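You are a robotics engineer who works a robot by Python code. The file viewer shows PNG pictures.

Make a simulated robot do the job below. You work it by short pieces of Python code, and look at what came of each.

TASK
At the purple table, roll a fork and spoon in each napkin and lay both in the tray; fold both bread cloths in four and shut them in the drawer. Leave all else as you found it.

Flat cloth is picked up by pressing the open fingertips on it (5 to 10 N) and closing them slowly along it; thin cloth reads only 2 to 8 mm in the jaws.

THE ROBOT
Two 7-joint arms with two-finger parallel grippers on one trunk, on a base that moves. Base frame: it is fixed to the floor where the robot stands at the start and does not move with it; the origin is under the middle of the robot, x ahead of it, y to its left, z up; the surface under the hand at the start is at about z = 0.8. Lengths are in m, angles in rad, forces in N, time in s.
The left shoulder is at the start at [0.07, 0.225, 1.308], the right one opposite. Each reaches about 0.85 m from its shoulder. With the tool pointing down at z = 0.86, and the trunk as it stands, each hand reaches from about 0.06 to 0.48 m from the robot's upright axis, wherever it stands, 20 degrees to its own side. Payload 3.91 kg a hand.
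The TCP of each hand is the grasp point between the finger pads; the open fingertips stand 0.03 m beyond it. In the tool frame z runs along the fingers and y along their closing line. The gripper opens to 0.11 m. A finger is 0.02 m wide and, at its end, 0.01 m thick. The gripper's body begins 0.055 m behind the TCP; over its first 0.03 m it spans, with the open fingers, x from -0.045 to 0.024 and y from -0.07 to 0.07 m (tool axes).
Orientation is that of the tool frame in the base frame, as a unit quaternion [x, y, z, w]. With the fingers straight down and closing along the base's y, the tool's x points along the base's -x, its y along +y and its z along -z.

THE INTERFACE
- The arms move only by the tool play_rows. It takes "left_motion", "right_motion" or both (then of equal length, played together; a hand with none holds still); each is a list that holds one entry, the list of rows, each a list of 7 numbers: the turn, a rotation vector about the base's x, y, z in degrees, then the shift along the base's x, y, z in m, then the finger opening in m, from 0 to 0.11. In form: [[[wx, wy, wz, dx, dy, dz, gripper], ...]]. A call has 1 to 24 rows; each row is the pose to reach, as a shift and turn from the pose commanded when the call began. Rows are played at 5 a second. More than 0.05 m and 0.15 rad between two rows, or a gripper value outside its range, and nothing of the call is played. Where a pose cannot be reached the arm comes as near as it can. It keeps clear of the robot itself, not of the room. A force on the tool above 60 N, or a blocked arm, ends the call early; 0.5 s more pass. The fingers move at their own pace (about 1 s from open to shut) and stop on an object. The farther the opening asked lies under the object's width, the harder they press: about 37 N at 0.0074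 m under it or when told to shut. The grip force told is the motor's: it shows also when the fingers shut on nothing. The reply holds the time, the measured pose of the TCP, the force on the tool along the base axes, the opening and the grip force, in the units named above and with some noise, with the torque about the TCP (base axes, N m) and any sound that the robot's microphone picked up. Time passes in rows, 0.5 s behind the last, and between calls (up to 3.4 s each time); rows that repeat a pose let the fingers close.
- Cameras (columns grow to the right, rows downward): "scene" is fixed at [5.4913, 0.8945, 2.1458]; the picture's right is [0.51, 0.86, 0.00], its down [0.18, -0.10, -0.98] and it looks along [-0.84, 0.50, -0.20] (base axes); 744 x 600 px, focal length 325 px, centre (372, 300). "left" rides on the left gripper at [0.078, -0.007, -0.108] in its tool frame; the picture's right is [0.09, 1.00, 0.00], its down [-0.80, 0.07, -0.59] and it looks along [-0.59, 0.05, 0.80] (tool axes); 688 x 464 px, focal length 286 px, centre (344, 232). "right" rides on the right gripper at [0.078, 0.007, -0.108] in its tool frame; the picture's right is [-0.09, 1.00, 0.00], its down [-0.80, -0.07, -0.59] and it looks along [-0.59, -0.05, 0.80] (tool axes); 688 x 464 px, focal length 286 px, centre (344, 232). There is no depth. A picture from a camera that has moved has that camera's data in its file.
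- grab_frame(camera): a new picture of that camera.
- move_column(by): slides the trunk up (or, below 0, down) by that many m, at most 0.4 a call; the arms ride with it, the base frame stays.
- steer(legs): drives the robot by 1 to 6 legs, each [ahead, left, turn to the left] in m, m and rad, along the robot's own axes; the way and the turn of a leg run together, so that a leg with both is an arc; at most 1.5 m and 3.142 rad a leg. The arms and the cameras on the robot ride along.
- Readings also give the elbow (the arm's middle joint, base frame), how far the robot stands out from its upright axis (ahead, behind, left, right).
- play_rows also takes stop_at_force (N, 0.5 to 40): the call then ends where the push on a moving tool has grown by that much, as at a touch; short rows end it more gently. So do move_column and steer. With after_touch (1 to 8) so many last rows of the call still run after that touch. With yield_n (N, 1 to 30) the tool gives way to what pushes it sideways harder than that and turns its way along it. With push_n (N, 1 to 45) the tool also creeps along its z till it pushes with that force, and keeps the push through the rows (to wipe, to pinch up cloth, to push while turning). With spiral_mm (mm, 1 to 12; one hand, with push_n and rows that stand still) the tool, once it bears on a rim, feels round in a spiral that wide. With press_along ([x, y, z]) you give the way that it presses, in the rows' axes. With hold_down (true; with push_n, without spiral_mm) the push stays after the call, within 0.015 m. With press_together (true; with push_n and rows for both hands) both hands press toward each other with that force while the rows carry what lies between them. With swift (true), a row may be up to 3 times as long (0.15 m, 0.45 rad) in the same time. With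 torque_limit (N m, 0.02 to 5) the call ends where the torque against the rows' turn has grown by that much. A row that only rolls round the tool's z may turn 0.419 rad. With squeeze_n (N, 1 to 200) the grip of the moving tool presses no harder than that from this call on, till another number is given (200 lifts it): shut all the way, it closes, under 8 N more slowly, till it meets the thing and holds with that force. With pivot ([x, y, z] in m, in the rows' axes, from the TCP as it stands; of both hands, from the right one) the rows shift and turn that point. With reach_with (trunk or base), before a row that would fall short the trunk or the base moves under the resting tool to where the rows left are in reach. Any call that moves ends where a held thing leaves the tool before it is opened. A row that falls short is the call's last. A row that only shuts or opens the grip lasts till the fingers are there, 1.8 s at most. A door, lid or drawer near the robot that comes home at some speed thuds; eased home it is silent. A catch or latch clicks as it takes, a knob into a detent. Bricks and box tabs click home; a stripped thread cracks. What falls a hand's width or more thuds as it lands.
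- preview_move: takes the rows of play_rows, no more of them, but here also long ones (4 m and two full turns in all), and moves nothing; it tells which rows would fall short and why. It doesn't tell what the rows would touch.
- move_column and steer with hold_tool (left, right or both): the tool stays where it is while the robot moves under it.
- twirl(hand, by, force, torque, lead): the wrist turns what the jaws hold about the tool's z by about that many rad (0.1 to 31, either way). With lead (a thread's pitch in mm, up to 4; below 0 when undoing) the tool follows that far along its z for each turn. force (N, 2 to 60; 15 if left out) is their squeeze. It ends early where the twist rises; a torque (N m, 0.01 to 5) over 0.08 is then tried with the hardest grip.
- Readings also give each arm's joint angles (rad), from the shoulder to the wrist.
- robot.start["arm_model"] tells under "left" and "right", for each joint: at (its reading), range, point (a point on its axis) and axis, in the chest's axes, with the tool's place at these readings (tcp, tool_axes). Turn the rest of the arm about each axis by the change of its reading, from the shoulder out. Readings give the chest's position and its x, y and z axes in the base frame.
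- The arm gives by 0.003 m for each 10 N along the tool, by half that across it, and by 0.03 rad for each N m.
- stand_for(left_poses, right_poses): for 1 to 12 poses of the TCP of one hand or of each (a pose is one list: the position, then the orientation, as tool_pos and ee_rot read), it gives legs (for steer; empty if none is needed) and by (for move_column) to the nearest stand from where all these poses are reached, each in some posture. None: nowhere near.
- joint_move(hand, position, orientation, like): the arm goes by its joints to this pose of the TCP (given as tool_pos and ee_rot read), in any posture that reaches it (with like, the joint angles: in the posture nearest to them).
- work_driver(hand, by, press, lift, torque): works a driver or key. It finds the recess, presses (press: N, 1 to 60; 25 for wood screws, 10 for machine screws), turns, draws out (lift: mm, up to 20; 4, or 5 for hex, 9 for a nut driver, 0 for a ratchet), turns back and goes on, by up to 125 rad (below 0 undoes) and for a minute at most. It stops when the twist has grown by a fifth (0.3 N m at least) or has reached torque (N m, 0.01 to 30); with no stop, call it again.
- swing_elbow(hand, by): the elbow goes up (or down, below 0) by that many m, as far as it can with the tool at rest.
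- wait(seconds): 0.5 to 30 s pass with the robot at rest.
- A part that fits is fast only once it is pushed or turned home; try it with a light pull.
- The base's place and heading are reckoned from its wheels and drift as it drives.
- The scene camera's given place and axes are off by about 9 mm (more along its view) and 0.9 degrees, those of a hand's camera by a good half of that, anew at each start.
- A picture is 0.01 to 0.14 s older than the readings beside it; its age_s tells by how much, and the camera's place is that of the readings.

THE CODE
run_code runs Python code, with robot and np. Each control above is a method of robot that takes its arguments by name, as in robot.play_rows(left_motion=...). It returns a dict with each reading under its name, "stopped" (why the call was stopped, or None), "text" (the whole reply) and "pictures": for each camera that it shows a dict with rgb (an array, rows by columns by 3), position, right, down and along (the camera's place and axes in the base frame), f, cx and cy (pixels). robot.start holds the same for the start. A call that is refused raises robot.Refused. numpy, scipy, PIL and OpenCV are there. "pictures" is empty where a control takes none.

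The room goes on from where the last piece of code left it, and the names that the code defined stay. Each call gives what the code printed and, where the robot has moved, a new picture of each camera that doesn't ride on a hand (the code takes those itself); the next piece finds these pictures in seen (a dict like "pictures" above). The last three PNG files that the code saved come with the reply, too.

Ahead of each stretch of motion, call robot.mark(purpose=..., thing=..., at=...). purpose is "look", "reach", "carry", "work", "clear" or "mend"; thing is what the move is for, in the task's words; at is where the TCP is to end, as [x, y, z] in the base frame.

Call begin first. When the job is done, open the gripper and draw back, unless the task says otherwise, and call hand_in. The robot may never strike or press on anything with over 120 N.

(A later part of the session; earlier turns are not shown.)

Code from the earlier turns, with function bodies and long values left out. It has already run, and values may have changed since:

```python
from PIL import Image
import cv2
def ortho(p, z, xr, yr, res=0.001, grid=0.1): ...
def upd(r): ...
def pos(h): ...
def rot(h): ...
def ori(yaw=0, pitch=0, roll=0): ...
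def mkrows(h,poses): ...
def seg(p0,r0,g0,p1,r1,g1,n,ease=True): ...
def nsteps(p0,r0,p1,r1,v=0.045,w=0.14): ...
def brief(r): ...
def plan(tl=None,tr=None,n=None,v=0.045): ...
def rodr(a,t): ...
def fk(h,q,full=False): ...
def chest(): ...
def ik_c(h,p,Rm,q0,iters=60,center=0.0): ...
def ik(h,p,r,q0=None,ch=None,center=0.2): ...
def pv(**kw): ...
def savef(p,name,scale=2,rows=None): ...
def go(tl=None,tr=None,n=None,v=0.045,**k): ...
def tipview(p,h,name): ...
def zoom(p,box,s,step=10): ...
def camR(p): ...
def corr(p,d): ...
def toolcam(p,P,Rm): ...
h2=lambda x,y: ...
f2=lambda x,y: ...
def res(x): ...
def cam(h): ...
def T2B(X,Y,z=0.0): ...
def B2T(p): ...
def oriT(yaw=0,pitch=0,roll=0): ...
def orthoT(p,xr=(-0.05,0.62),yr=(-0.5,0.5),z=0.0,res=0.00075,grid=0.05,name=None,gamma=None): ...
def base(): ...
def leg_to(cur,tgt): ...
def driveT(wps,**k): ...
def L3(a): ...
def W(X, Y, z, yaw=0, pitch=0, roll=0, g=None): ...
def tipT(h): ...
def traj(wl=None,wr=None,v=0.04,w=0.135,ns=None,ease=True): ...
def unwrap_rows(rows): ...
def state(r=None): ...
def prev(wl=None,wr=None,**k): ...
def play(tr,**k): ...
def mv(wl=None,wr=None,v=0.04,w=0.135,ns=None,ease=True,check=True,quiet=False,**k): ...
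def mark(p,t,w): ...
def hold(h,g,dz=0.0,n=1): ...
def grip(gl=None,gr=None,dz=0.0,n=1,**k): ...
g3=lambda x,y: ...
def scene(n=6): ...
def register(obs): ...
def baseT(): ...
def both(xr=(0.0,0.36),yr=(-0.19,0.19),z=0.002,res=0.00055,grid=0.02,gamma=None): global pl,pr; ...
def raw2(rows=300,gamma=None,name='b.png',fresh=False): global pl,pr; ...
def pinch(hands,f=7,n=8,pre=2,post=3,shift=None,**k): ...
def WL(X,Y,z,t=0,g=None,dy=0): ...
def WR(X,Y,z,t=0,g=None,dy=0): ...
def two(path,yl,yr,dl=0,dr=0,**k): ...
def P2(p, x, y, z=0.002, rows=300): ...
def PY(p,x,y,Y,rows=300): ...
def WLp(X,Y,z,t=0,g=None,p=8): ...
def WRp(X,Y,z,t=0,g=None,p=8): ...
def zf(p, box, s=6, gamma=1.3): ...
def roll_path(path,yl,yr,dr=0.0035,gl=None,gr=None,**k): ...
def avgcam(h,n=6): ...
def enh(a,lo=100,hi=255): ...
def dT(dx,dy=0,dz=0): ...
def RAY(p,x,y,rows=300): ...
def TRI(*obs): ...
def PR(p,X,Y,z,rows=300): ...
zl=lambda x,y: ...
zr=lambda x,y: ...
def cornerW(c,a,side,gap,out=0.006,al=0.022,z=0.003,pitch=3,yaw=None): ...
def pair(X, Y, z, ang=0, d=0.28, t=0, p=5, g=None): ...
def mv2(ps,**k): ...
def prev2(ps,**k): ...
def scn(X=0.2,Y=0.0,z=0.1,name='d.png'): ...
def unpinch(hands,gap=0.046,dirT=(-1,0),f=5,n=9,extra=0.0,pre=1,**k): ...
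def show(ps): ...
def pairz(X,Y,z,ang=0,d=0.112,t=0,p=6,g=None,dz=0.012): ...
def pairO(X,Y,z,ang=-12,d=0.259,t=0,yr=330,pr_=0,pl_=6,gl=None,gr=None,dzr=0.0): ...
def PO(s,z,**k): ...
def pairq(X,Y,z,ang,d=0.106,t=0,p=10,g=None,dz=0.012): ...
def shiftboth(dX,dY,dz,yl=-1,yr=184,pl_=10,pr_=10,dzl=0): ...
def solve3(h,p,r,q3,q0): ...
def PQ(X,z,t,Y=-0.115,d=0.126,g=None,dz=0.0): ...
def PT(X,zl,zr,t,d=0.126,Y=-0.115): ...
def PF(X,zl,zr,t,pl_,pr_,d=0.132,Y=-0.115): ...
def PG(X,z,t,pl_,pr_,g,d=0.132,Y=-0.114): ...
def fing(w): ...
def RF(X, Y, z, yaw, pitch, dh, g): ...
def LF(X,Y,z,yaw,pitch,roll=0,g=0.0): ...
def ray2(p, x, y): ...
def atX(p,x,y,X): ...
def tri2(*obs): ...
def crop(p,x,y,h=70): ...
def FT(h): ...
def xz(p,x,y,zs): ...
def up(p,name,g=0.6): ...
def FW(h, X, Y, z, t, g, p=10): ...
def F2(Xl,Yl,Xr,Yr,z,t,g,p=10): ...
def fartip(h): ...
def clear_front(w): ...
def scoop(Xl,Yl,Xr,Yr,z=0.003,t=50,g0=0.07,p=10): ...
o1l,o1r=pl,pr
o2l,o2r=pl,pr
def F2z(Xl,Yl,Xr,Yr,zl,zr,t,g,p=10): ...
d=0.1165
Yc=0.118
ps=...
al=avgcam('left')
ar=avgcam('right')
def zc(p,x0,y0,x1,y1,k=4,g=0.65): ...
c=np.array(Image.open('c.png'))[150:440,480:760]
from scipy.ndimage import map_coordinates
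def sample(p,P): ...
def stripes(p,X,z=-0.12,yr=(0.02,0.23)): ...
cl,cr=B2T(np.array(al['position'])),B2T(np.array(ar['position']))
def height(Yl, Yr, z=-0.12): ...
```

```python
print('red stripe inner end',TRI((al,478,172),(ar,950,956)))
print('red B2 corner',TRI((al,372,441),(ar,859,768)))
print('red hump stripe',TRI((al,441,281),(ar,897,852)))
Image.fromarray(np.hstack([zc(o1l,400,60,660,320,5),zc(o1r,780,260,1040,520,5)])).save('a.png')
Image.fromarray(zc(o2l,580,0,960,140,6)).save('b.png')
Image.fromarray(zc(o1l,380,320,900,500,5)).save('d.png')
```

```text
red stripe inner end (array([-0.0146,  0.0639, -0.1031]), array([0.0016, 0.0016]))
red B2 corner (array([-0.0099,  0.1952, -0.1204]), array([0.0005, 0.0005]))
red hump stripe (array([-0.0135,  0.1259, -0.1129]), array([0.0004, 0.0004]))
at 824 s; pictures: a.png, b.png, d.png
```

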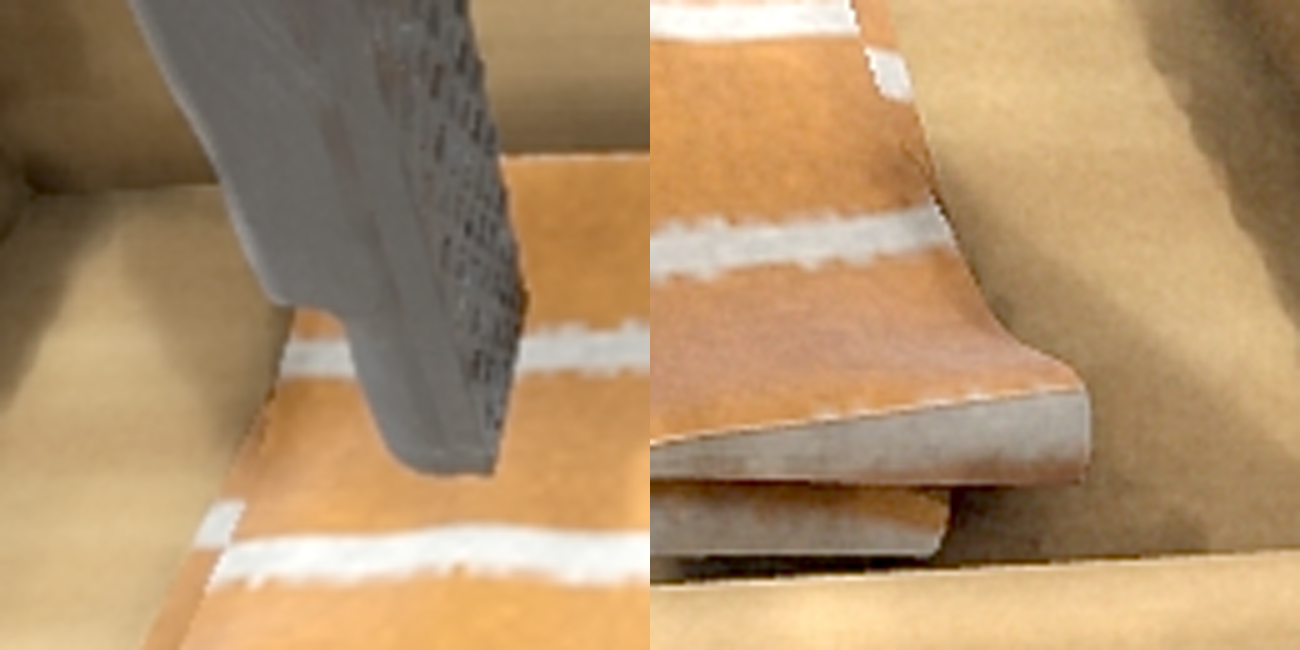

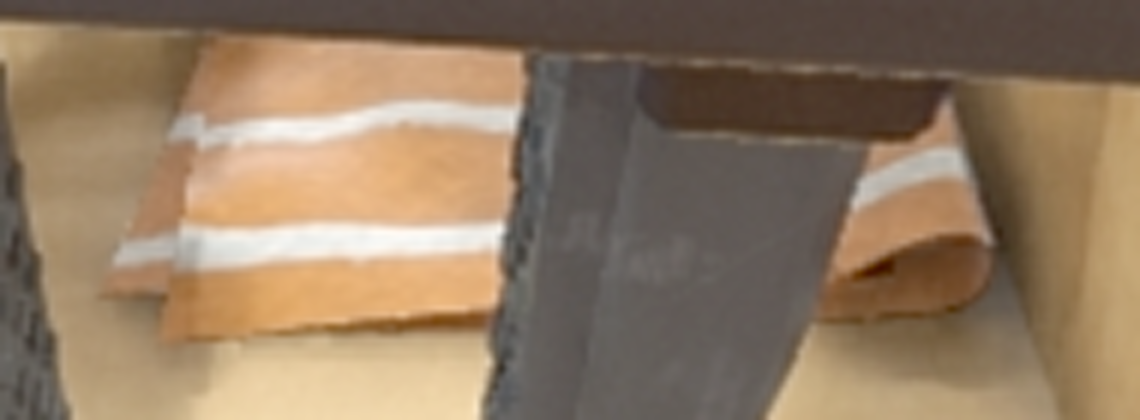

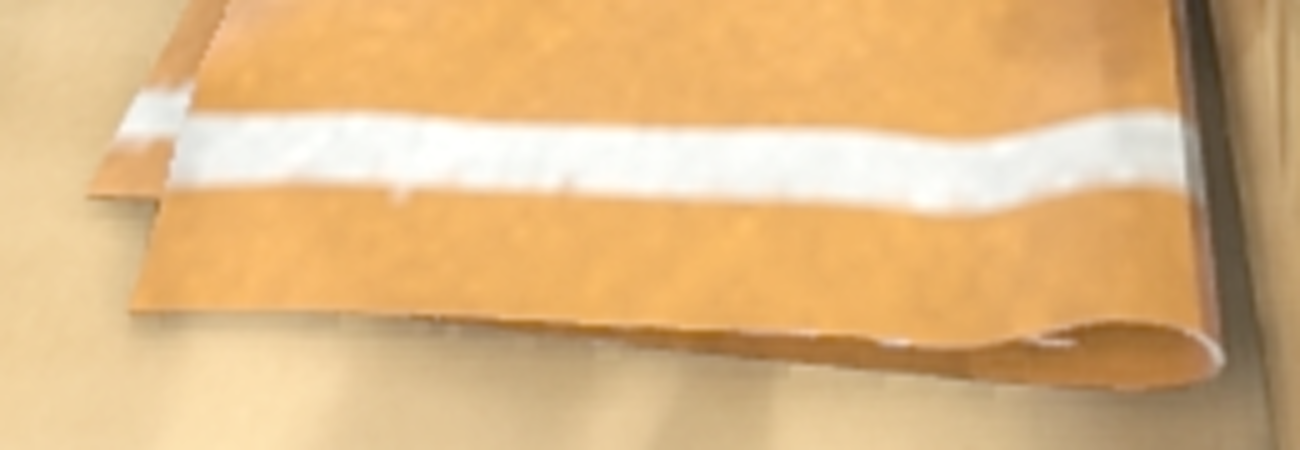

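```python
mark('reach','drawer knob',W(-0.247,0.004,-0.0945,0,45,0,0.05))
r=mv(None,[WRp(-0.205,0.05,0.03,4,0.045,10)])
al=avgcam('left'); ar=avgcam('right'); pl,pr=al,ar
cl,cr=B2T(np.array(al['position'])),B2T(np.array(ar['position']))
for X in np.arange(-0.025,-0.195,-0.01):
    L,R=stripes(al,X),stripes(ar,X); s='%.3f '%X
    for Y0 in (0.095,0.146,0.195):
        l=[y for y in L if abs(y-Y0)<0.022]; r_=[y for y in R if abs(y-Y0)<0.022]
        s+=(' | Y%.3f h%5.1f'%(height(l[0],r_[0])[0],1000*height(l[0],r_[0])[1]) if l and r_ else ' |      --      ')
    print(s)
Image.fromarray(np.hstack([orthoT(p,(-0.21,0.02),(0.01,0.24),-0.12,0.00033,0.02,gamma=0.7) for p in (al,ar)])).save('a.png')
```

```text
t=825.6 stop=None
 l tip=[-0.1503, 0.1808, -0.0051] ypr=[-91.8, 9.9, 10.0] F=[-2.1, 0.6, 0.7] gap=0.0295 grip=0.1 q=[0.74, 0.74, -1.53, 1.94, -0.9, -0.78, 0.81]
 r tip=[-0.2052, 0.0494, 0.0306] ypr=[90.7, 9.8, -3.9] F=[-1.1, 0.4, -2.0] gap=0.0446 grip=0.1 q=[0.76, 0.72, -1.51, 2.09, -1.17, -0.76, 1.11]
 note: ['stops so far: 1']
-0.025  | Y0.102 h  6.3 | Y0.152 h  8.5 |      --      
-0.035  | Y0.101 h  5.0 | Y0.151 h  6.3 | Y0.200 h  4.6
-0.045  | Y0.100 h  4.1 | Y0.150 h  4.6 | Y0.199 h  4.0
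-0.055  | Y0.098 h  3.1 | Y0.148 h  3.2 | Y0.198 h  4.5
-0.065  |      --       | Y0.146 h  2.6 |      --      
-0.075  |      --       | Y0.144 h  2.5 |      --      
-0.085  |      --       | Y0.143 h  2.1 |      --      
-0.095  | Y0.093 h  2.1 | Y0.142 h  2.2 |      --      
-0.105  | Y0.091 h  2.1 | Y0.141 h  2.1 |      --      
-0.115  | Y0.090 h  2.3 | Y0.140 h  2.5 |      --      
-0.125  | Y0.089 h  2.2 |      --       |      --      
-0.135  | Y0.087 h  2.4 |      --       |      --      
-0.145  | Y0.086 h  2.7 | Y0.136 h  2.7 | Y0.185 h  5.6
-0.155  |      --       | Y0.134 h  2.7 | Y0.184 h  5.1
-0.165  |      --       | Y0.133 h  4.8 | Y0.182 h  5.6
-0.175  |      --       | Y0.132 h  8.6 | Y0.182 h  8.4
-0.185  |      --       | Y0.131 h 12.8 | Y0.181 h 11.7
at 826 s; pictures: scene, a.png
```

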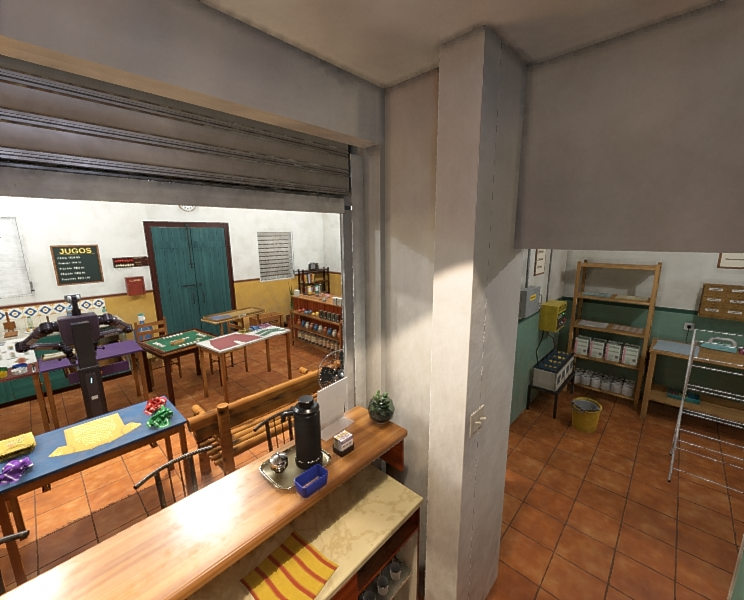

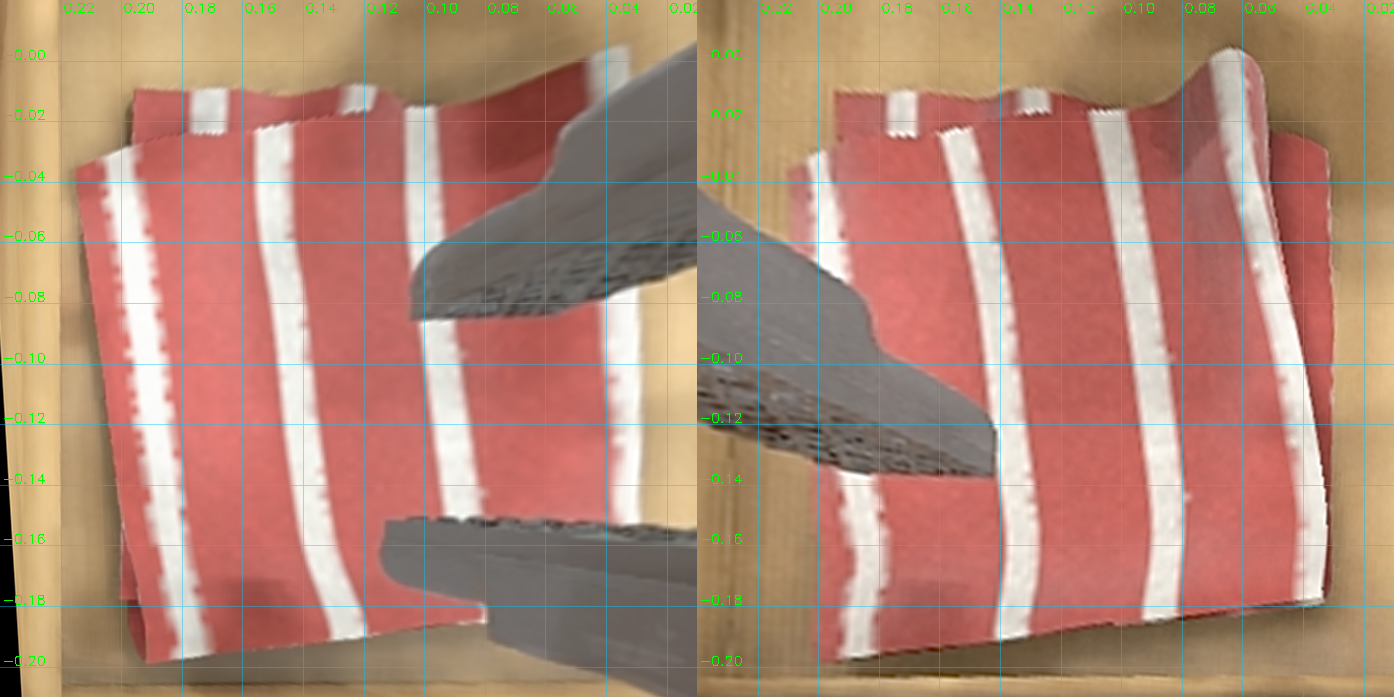

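```python
wr=[W(-0.265,0.025,0.03,50,15,-5,0.055),W(-0.30,0.004,-0.01,8,35,0,0.06),W(-0.29,0.003,-0.052,0,42,0,0.06)]
wl=[WLp(-0.155,0.21,0.05,8,0.04,10),WLp(-0.165,0.27,0.11,5,0.06,10),WLp(-0.17,0.29,0.13,5,0.06,10)]
print(prev(wl,wr))
print(prev(None,wr+[W(-0.247,0.003,-0.0945,0,42,0,0.05),W(-0.015,0.004,-0.0945,0,42,0,0.0)]))
```

```text
(14, 'every row is in reach')
(21, 'every row is in reach')
at 826 s; pictures: scene
```

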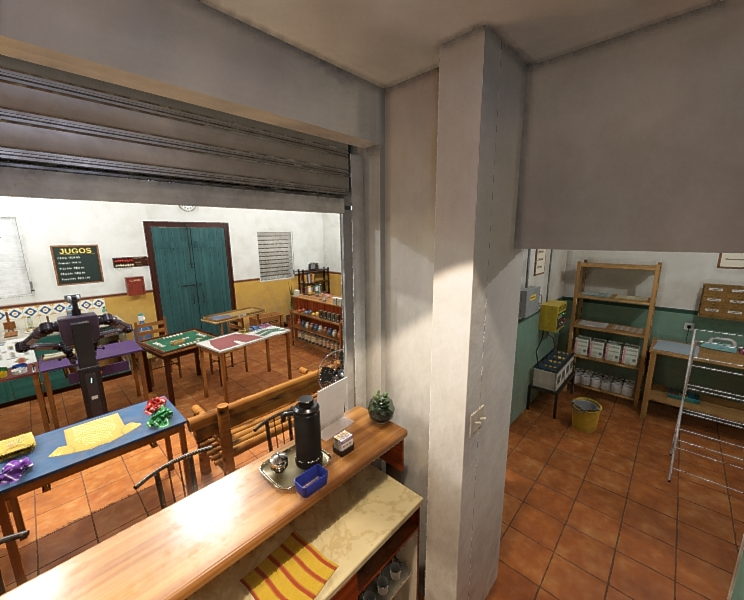

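```python
mark('reach','drawer knob',W(-0.247,0.003,-0.0945,0,42,0,0.05))
r=mv(wl,wr)
k4=cam('right'); raw2(fresh=True,rows=464,name='b.png')
```

```text
t=829.2 stop=None
 l tip=[-0.1692, 0.2904, 0.1293] ypr=[-90.8, 10.1, 5.3] F=[-1.9, 1.9, 0.0] gap=0.0595 grip=0.1 q=[0.94, 1.19, -1.33, 2.36, -1.26, -0.4, 1.03]
 r tip=[-0.2897, 0.0038, -0.052] ypr=[-0.2, 42.0, 0.1] F=[-1.5, 1.0, 0.9] gap=0.0585 grip=0.1 q=[-0.05, 0.59, -1.83, 1.73, 1.44, -0.66, 0.56]
 note: ['stops so far: 1']
at 829 s; pictures: scene, b.png
```

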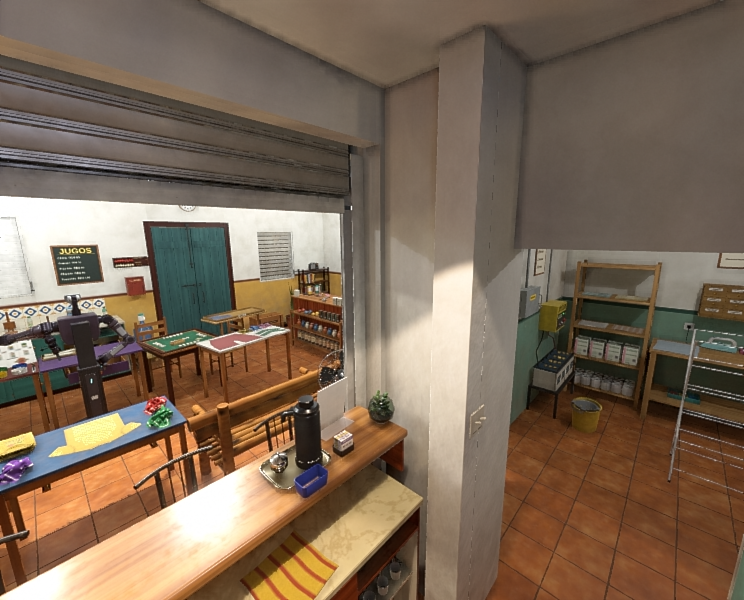

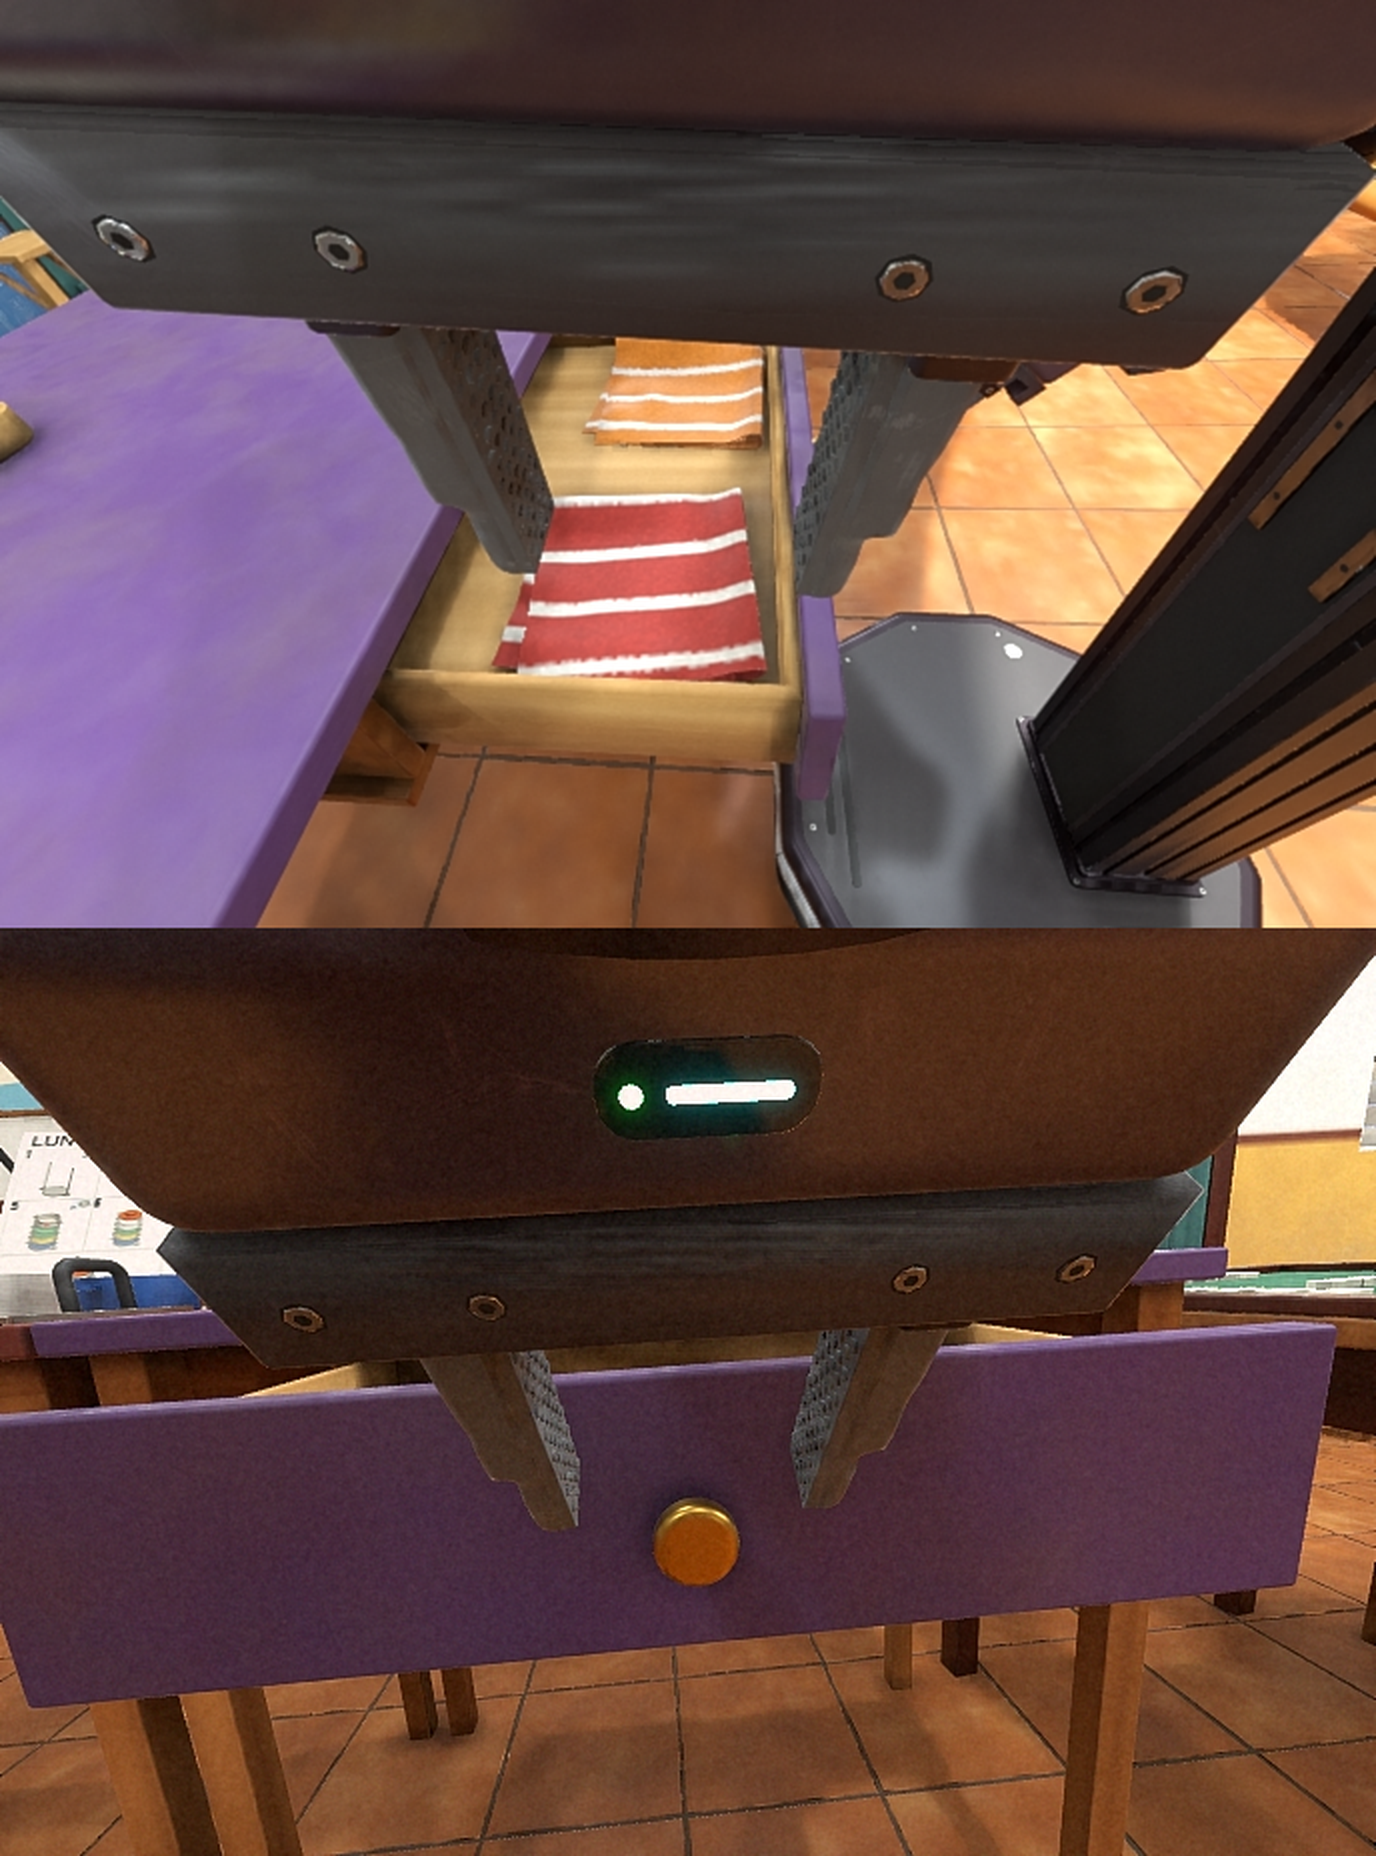

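```python
kn=atX(k4,697,1542-928,-0.2545); print('knob',kn)
Yk=float(kn[1])
if abs(Yk-0.003)<0.008 and abs(kn[2]+0.0865)<0.005:
    w=W(-0.2465,Yk,-0.095,0,42,0,0.048)
    r=mv(None,[w],ns=[5],quiet=True)
    r=play({'right':[(w[0],w[1],0.0)]*2},squeeze_n=200); state(r); print(FT('right'))
    if 0.025<r['right_finger_gap']<0.033:
        w=W(-0.04,Yk+0.0012,-0.095,0,42,0,0.0)
        mark('work','drawer',W(-0.016,Yk+0.0013,-0.095,0,42,0,0.0))
        r=mv(None,[w],ns=[18],yield_n=8); print(FT('right'))
        raw2(fresh=True,rows=464,name='b.png')
```

```text
knob [-0.2545 -0.0007 -0.0873]
t=832.4 stop=None
 l tip=[-0.1701, 0.291, 0.1294] ypr=[-90.8, 10.1, 5.3] F=[-1.3, 3.1, 0.0] gap=0.0595 grip=0.0 q=[0.94, 1.19, -1.33, 2.36, -1.27, -0.4, 1.03]
 r tip=[-0.2462, 0.0011, -0.0946] ypr=[-0.2, 42.1, 0.4] F=[-1.8, -2.8, 0.8] gap=0.0295 grip=37.0 q=[-0.05, 0.58, -1.66, 1.6, 1.18, -0.64, 0.72]
 note: ['stops so far: 1']
[2.5 2.2 0.8]
t=836.6 stop=None
 l tip=[-0.1708, 0.2912, 0.1296] ypr=[-90.8, 10.1, 5.3] F=[-0.5, 2.7, 1.2] gap=0.0595 grip=0.2 q=[0.94, 1.19, -1.33, 2.36, -1.27, -0.4, 1.03]
 r tip=[-0.0477, 0.0017, -0.0947] ypr=[-0.0, 41.3, 0.3] F=[14.2, 1.2, 6.0] gap=0.0295 grip=36.6 q=[0.17, 0.54, -1.3, 1.48, 0.55, -0.74, 0.93]
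 note: ['stops so far: 1']
[-14.    2.9   6. ]
at 837 s; pictures: scene, b.png
```

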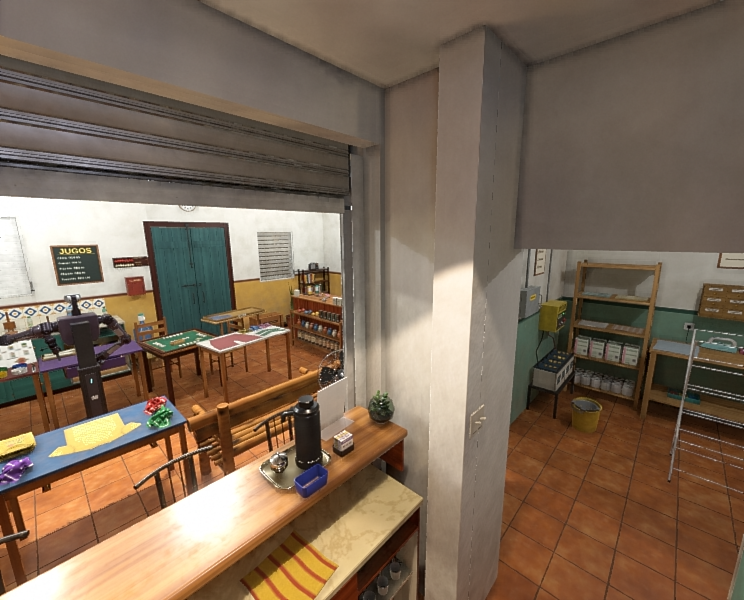

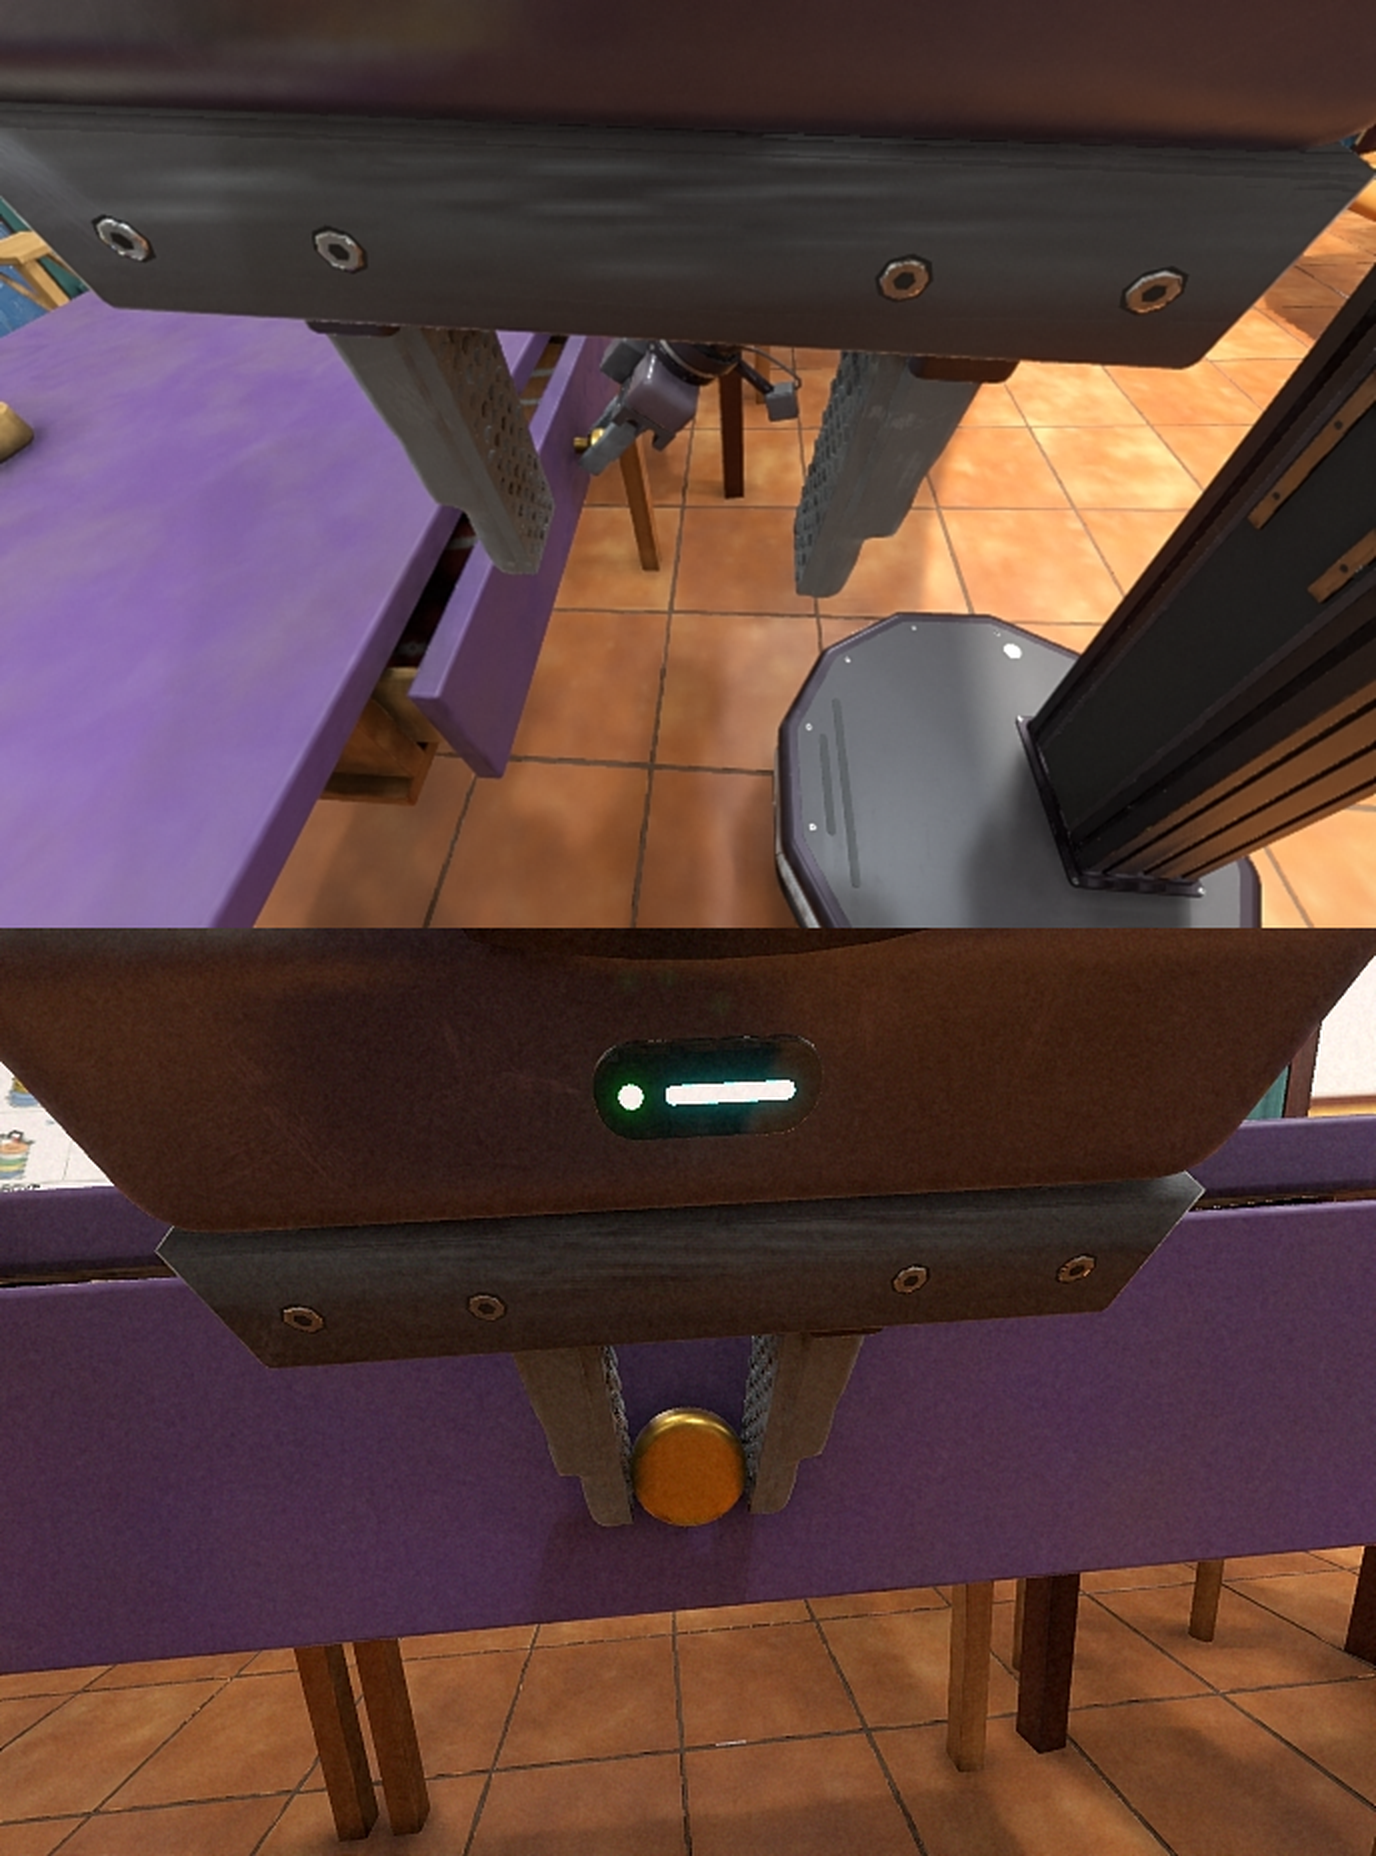

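```python
w=W(0.002,0.002,-0.095,0,42,0,0.0)
mark('work','drawer',W(-0.016,0.002,-0.095,0,42,0,0.0))
r=mv(None,[w],ns=[14],stop_at_force=14); print(FT('right'))
raw2(fresh=True,rows=464,name='b.png')
```

```text
t=839.9 stop=stopped in row 14 (right hand): the force on the tool changed by as much as was asked; the commanded pose now lies on the row's line, as far along as the tool got
 l tip=[-0.1704, 0.2911, 0.1297] ypr=[-90.8, 10.1, 5.3] F=[-0.9, 1.4, 0.9] gap=0.0595 grip=0.0 q=[0.94, 1.19, -1.33, 2.36, -1.27, -0.41, 1.03]
 r tip=[-0.014, 0.0018, -0.0947] ypr=[0.0, 42.1, 0.2] F=[3.4, -0.9, 5.6] gap=0.0295 grip=36.6 q=[0.2, 0.5, -1.24, 1.41, 0.47, -0.72, 0.94]
 note: ['heard: thud', 'stops so far: 1', "stopped in row 14 (right hand): the force on the tool changed by as much as was asked; the commanded pose now lies on the row's line, as far along as the tool got"]
[-3.   1.8  5.6]
at 840 s; pictures: scene, b.png
```

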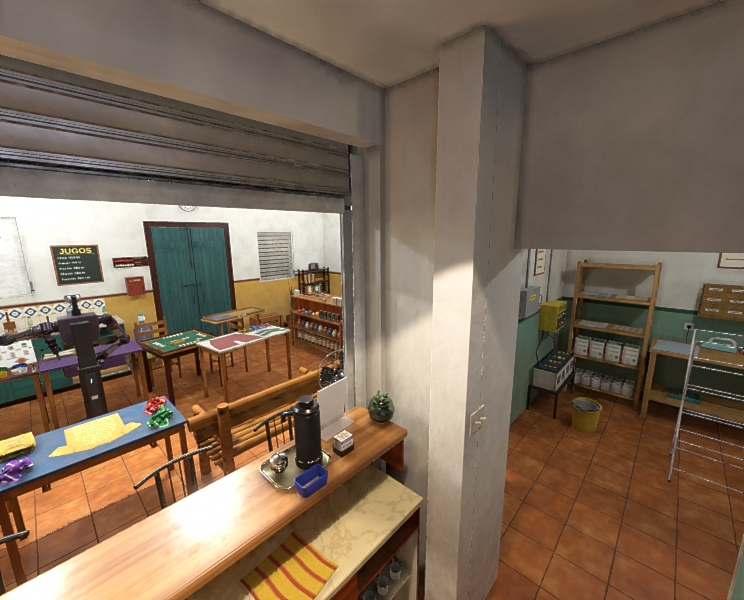

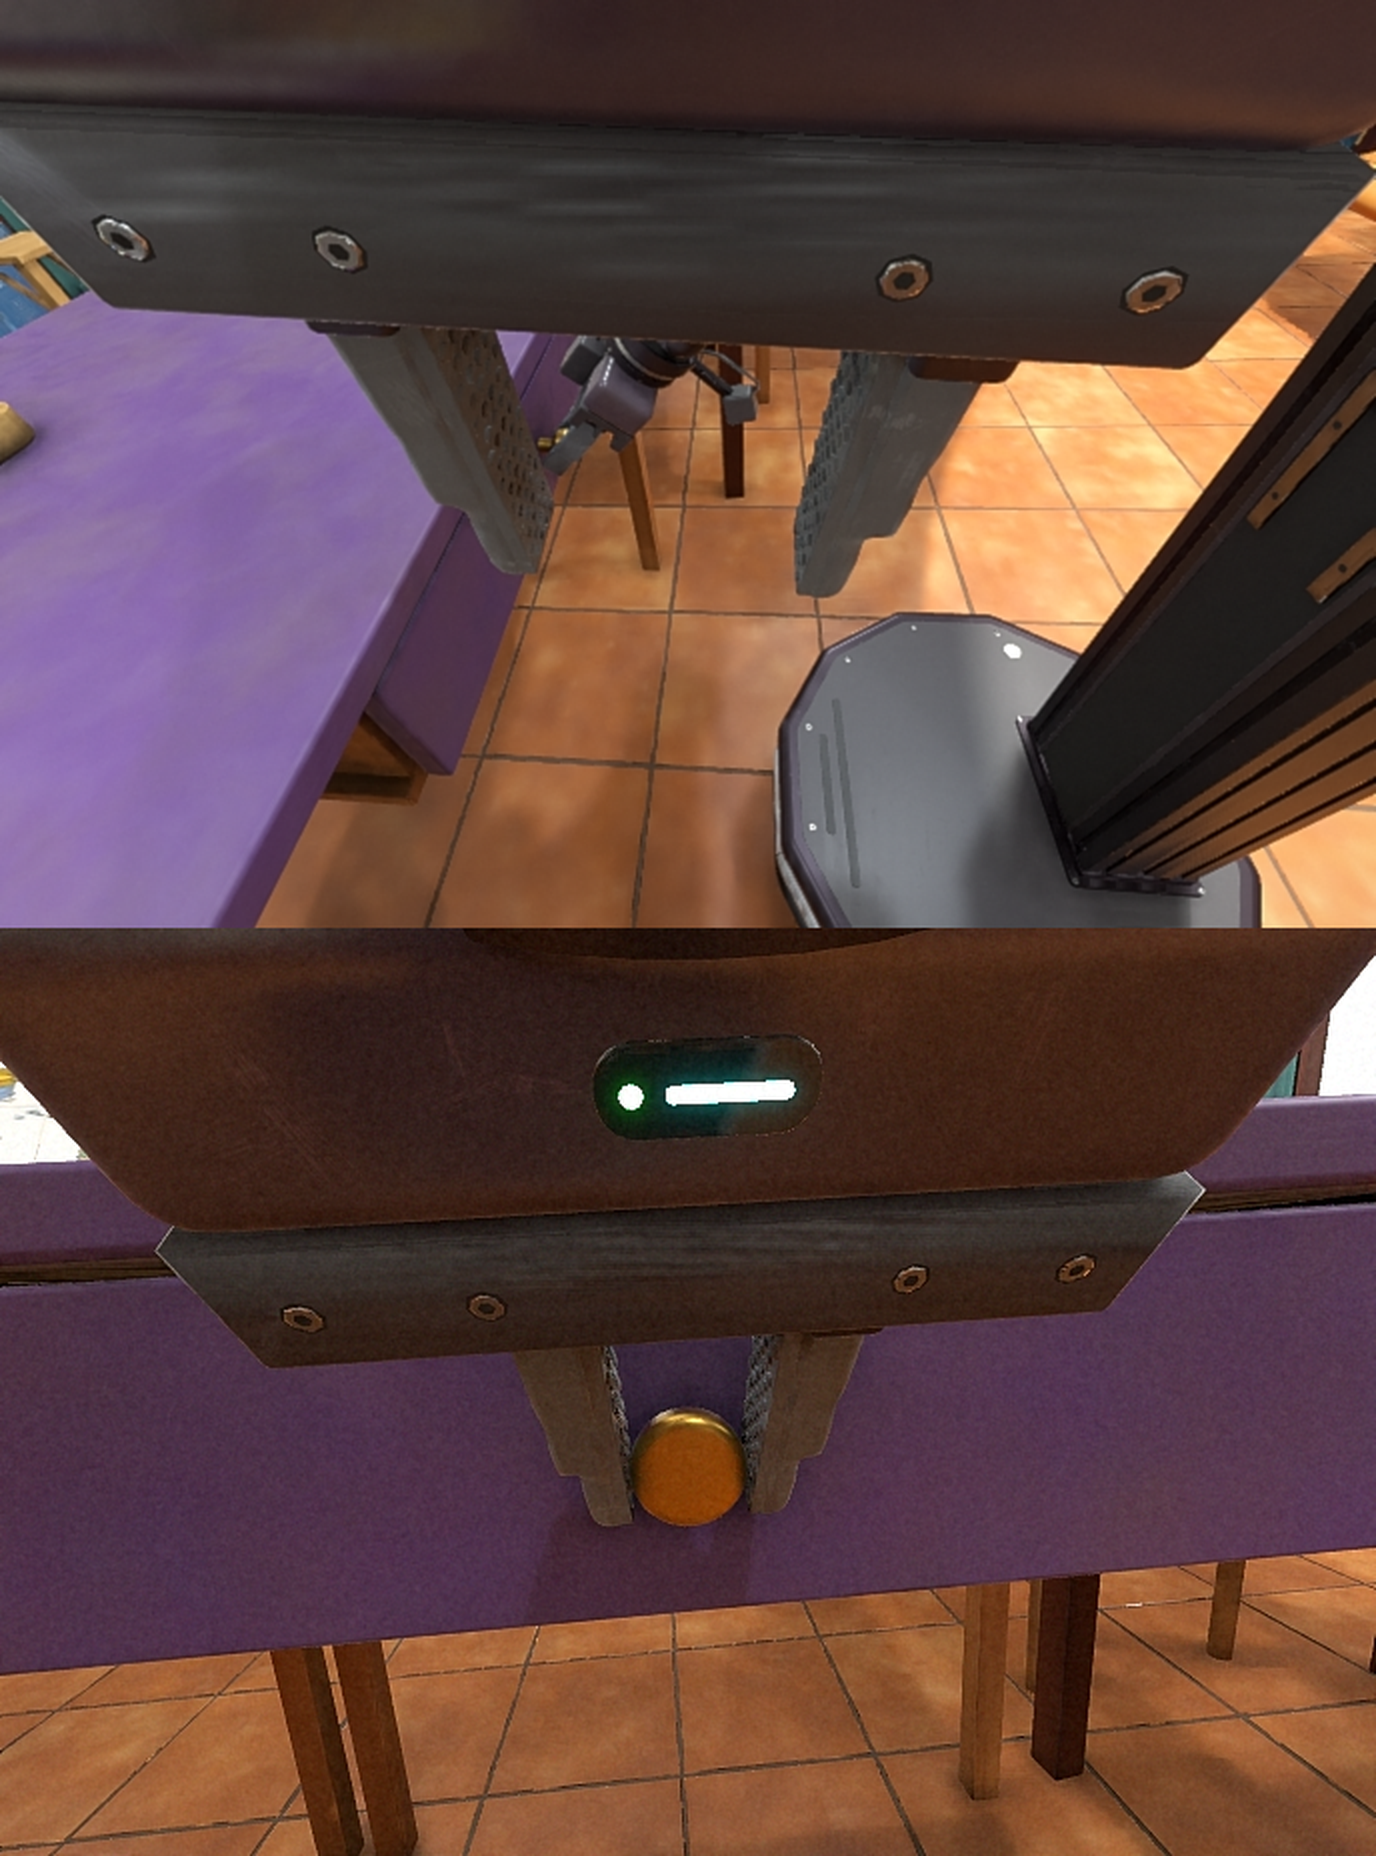

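```python
wr=[W(-0.016,0.0018,-0.093,0,42,0,0.052),W(-0.06,0.002,-0.05,0,42,0,0.06),W(-0.12,-0.02,0.06,0,42,0,0.07),W(-0.13,-0.03,0.17,0,42,0,0.08)]
mark('clear','drawer knob',wr[-1])
r=mv(None,wr,ns=[3,2,None,None],v=0.035)
pr=avgcam('right'); pl=cam('left'); raw2(rows=464,name='b.png')
Image.fromarray(orthoT(pr,(-0.05,0.62),(-0.47,0.50),0.01,0.0008,0.1)).save('a.png')
```

```text
NOT PLAYED: right hand would fall short: row 12, 13 (row 12: the arm would meet the robot's body; short by 0.013 m and 0.0 rad; another posture of the arm reaches the last pose; with reach_with the robot looks for a place from which the rows are in reach)
Traceback (most recent call last):
  File "code309", line 3, in <module>
    r=mv(None,wr,ns=[3,2,None,None],v=0.035)
  File "code14", line 60, in mv
    if 'every row is in reach' not in t: print('NOT PLAYED:',t); raise RuntimeError('reach')
                                                                 ^^^^^^^^^^^^^^^^^^^^^^^^^^^
RuntimeError: reach
at 840 s; pictures: scene
```

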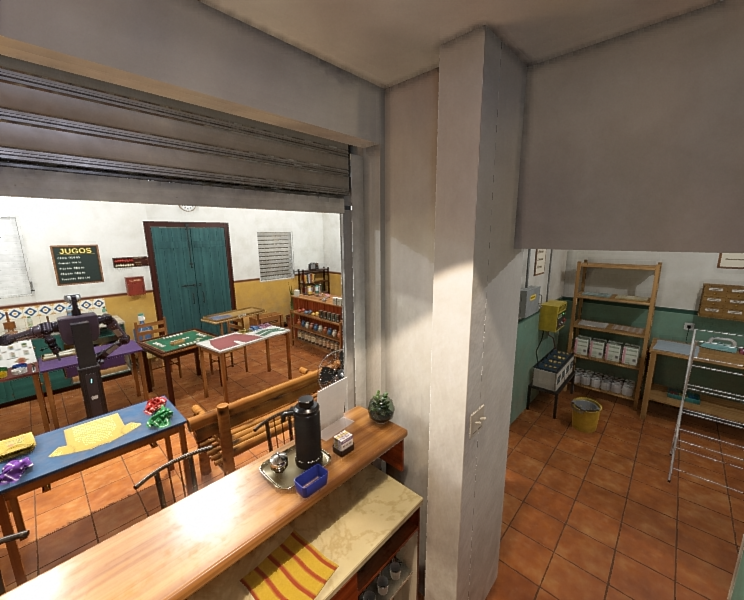

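```python
wr=[W(-0.016,0.0018,-0.093,0,42,0,0.052),W(-0.06,0.002,-0.05,0,42,0,0.06),W(-0.11,-0.02,0.05,0,42,0,0.07),W(-0.11,-0.03,0.125,0,42,0,0.08)]
mark('clear','drawer knob',wr[-1])
r=mv(None,wr,ns=[3,2,None,None],v=0.035)
pr=avgcam('right'); pl=cam('left'); raw2(rows=464,name='b.png')
im=pr['rgb'][::-1,::-1]
Image.fromarray(cv2.resize(np.ascontiguousarray(im[195:290,120:380]),None,fx=5,fy=5,interpolation=cv2.INTER_CUBIC)).save('a.png')
```

```text
t=843.6 stop=None
 l tip=[-0.1701, 0.2903, 0.1295] ypr=[-90.8, 10.1, 5.3] F=[-0.6, 1.0, 0.2] gap=0.0595 grip=0.2 q=[0.94, 1.19, -1.33, 2.36, -1.27, -0.41, 1.03]
 r tip=[-0.1079, -0.0336, 0.1241] ypr=[0.2, 42.2, -0.5] F=[-1.5, 2.1, 1.2] gap=0.0783 grip=0.1 q=[0.18, 0.86, -1.43, 2.33, 1.28, -1.1, 0.22]
 note: ['stops so far: 1']
at 844 s; pictures: scene, b.png, a.png
```

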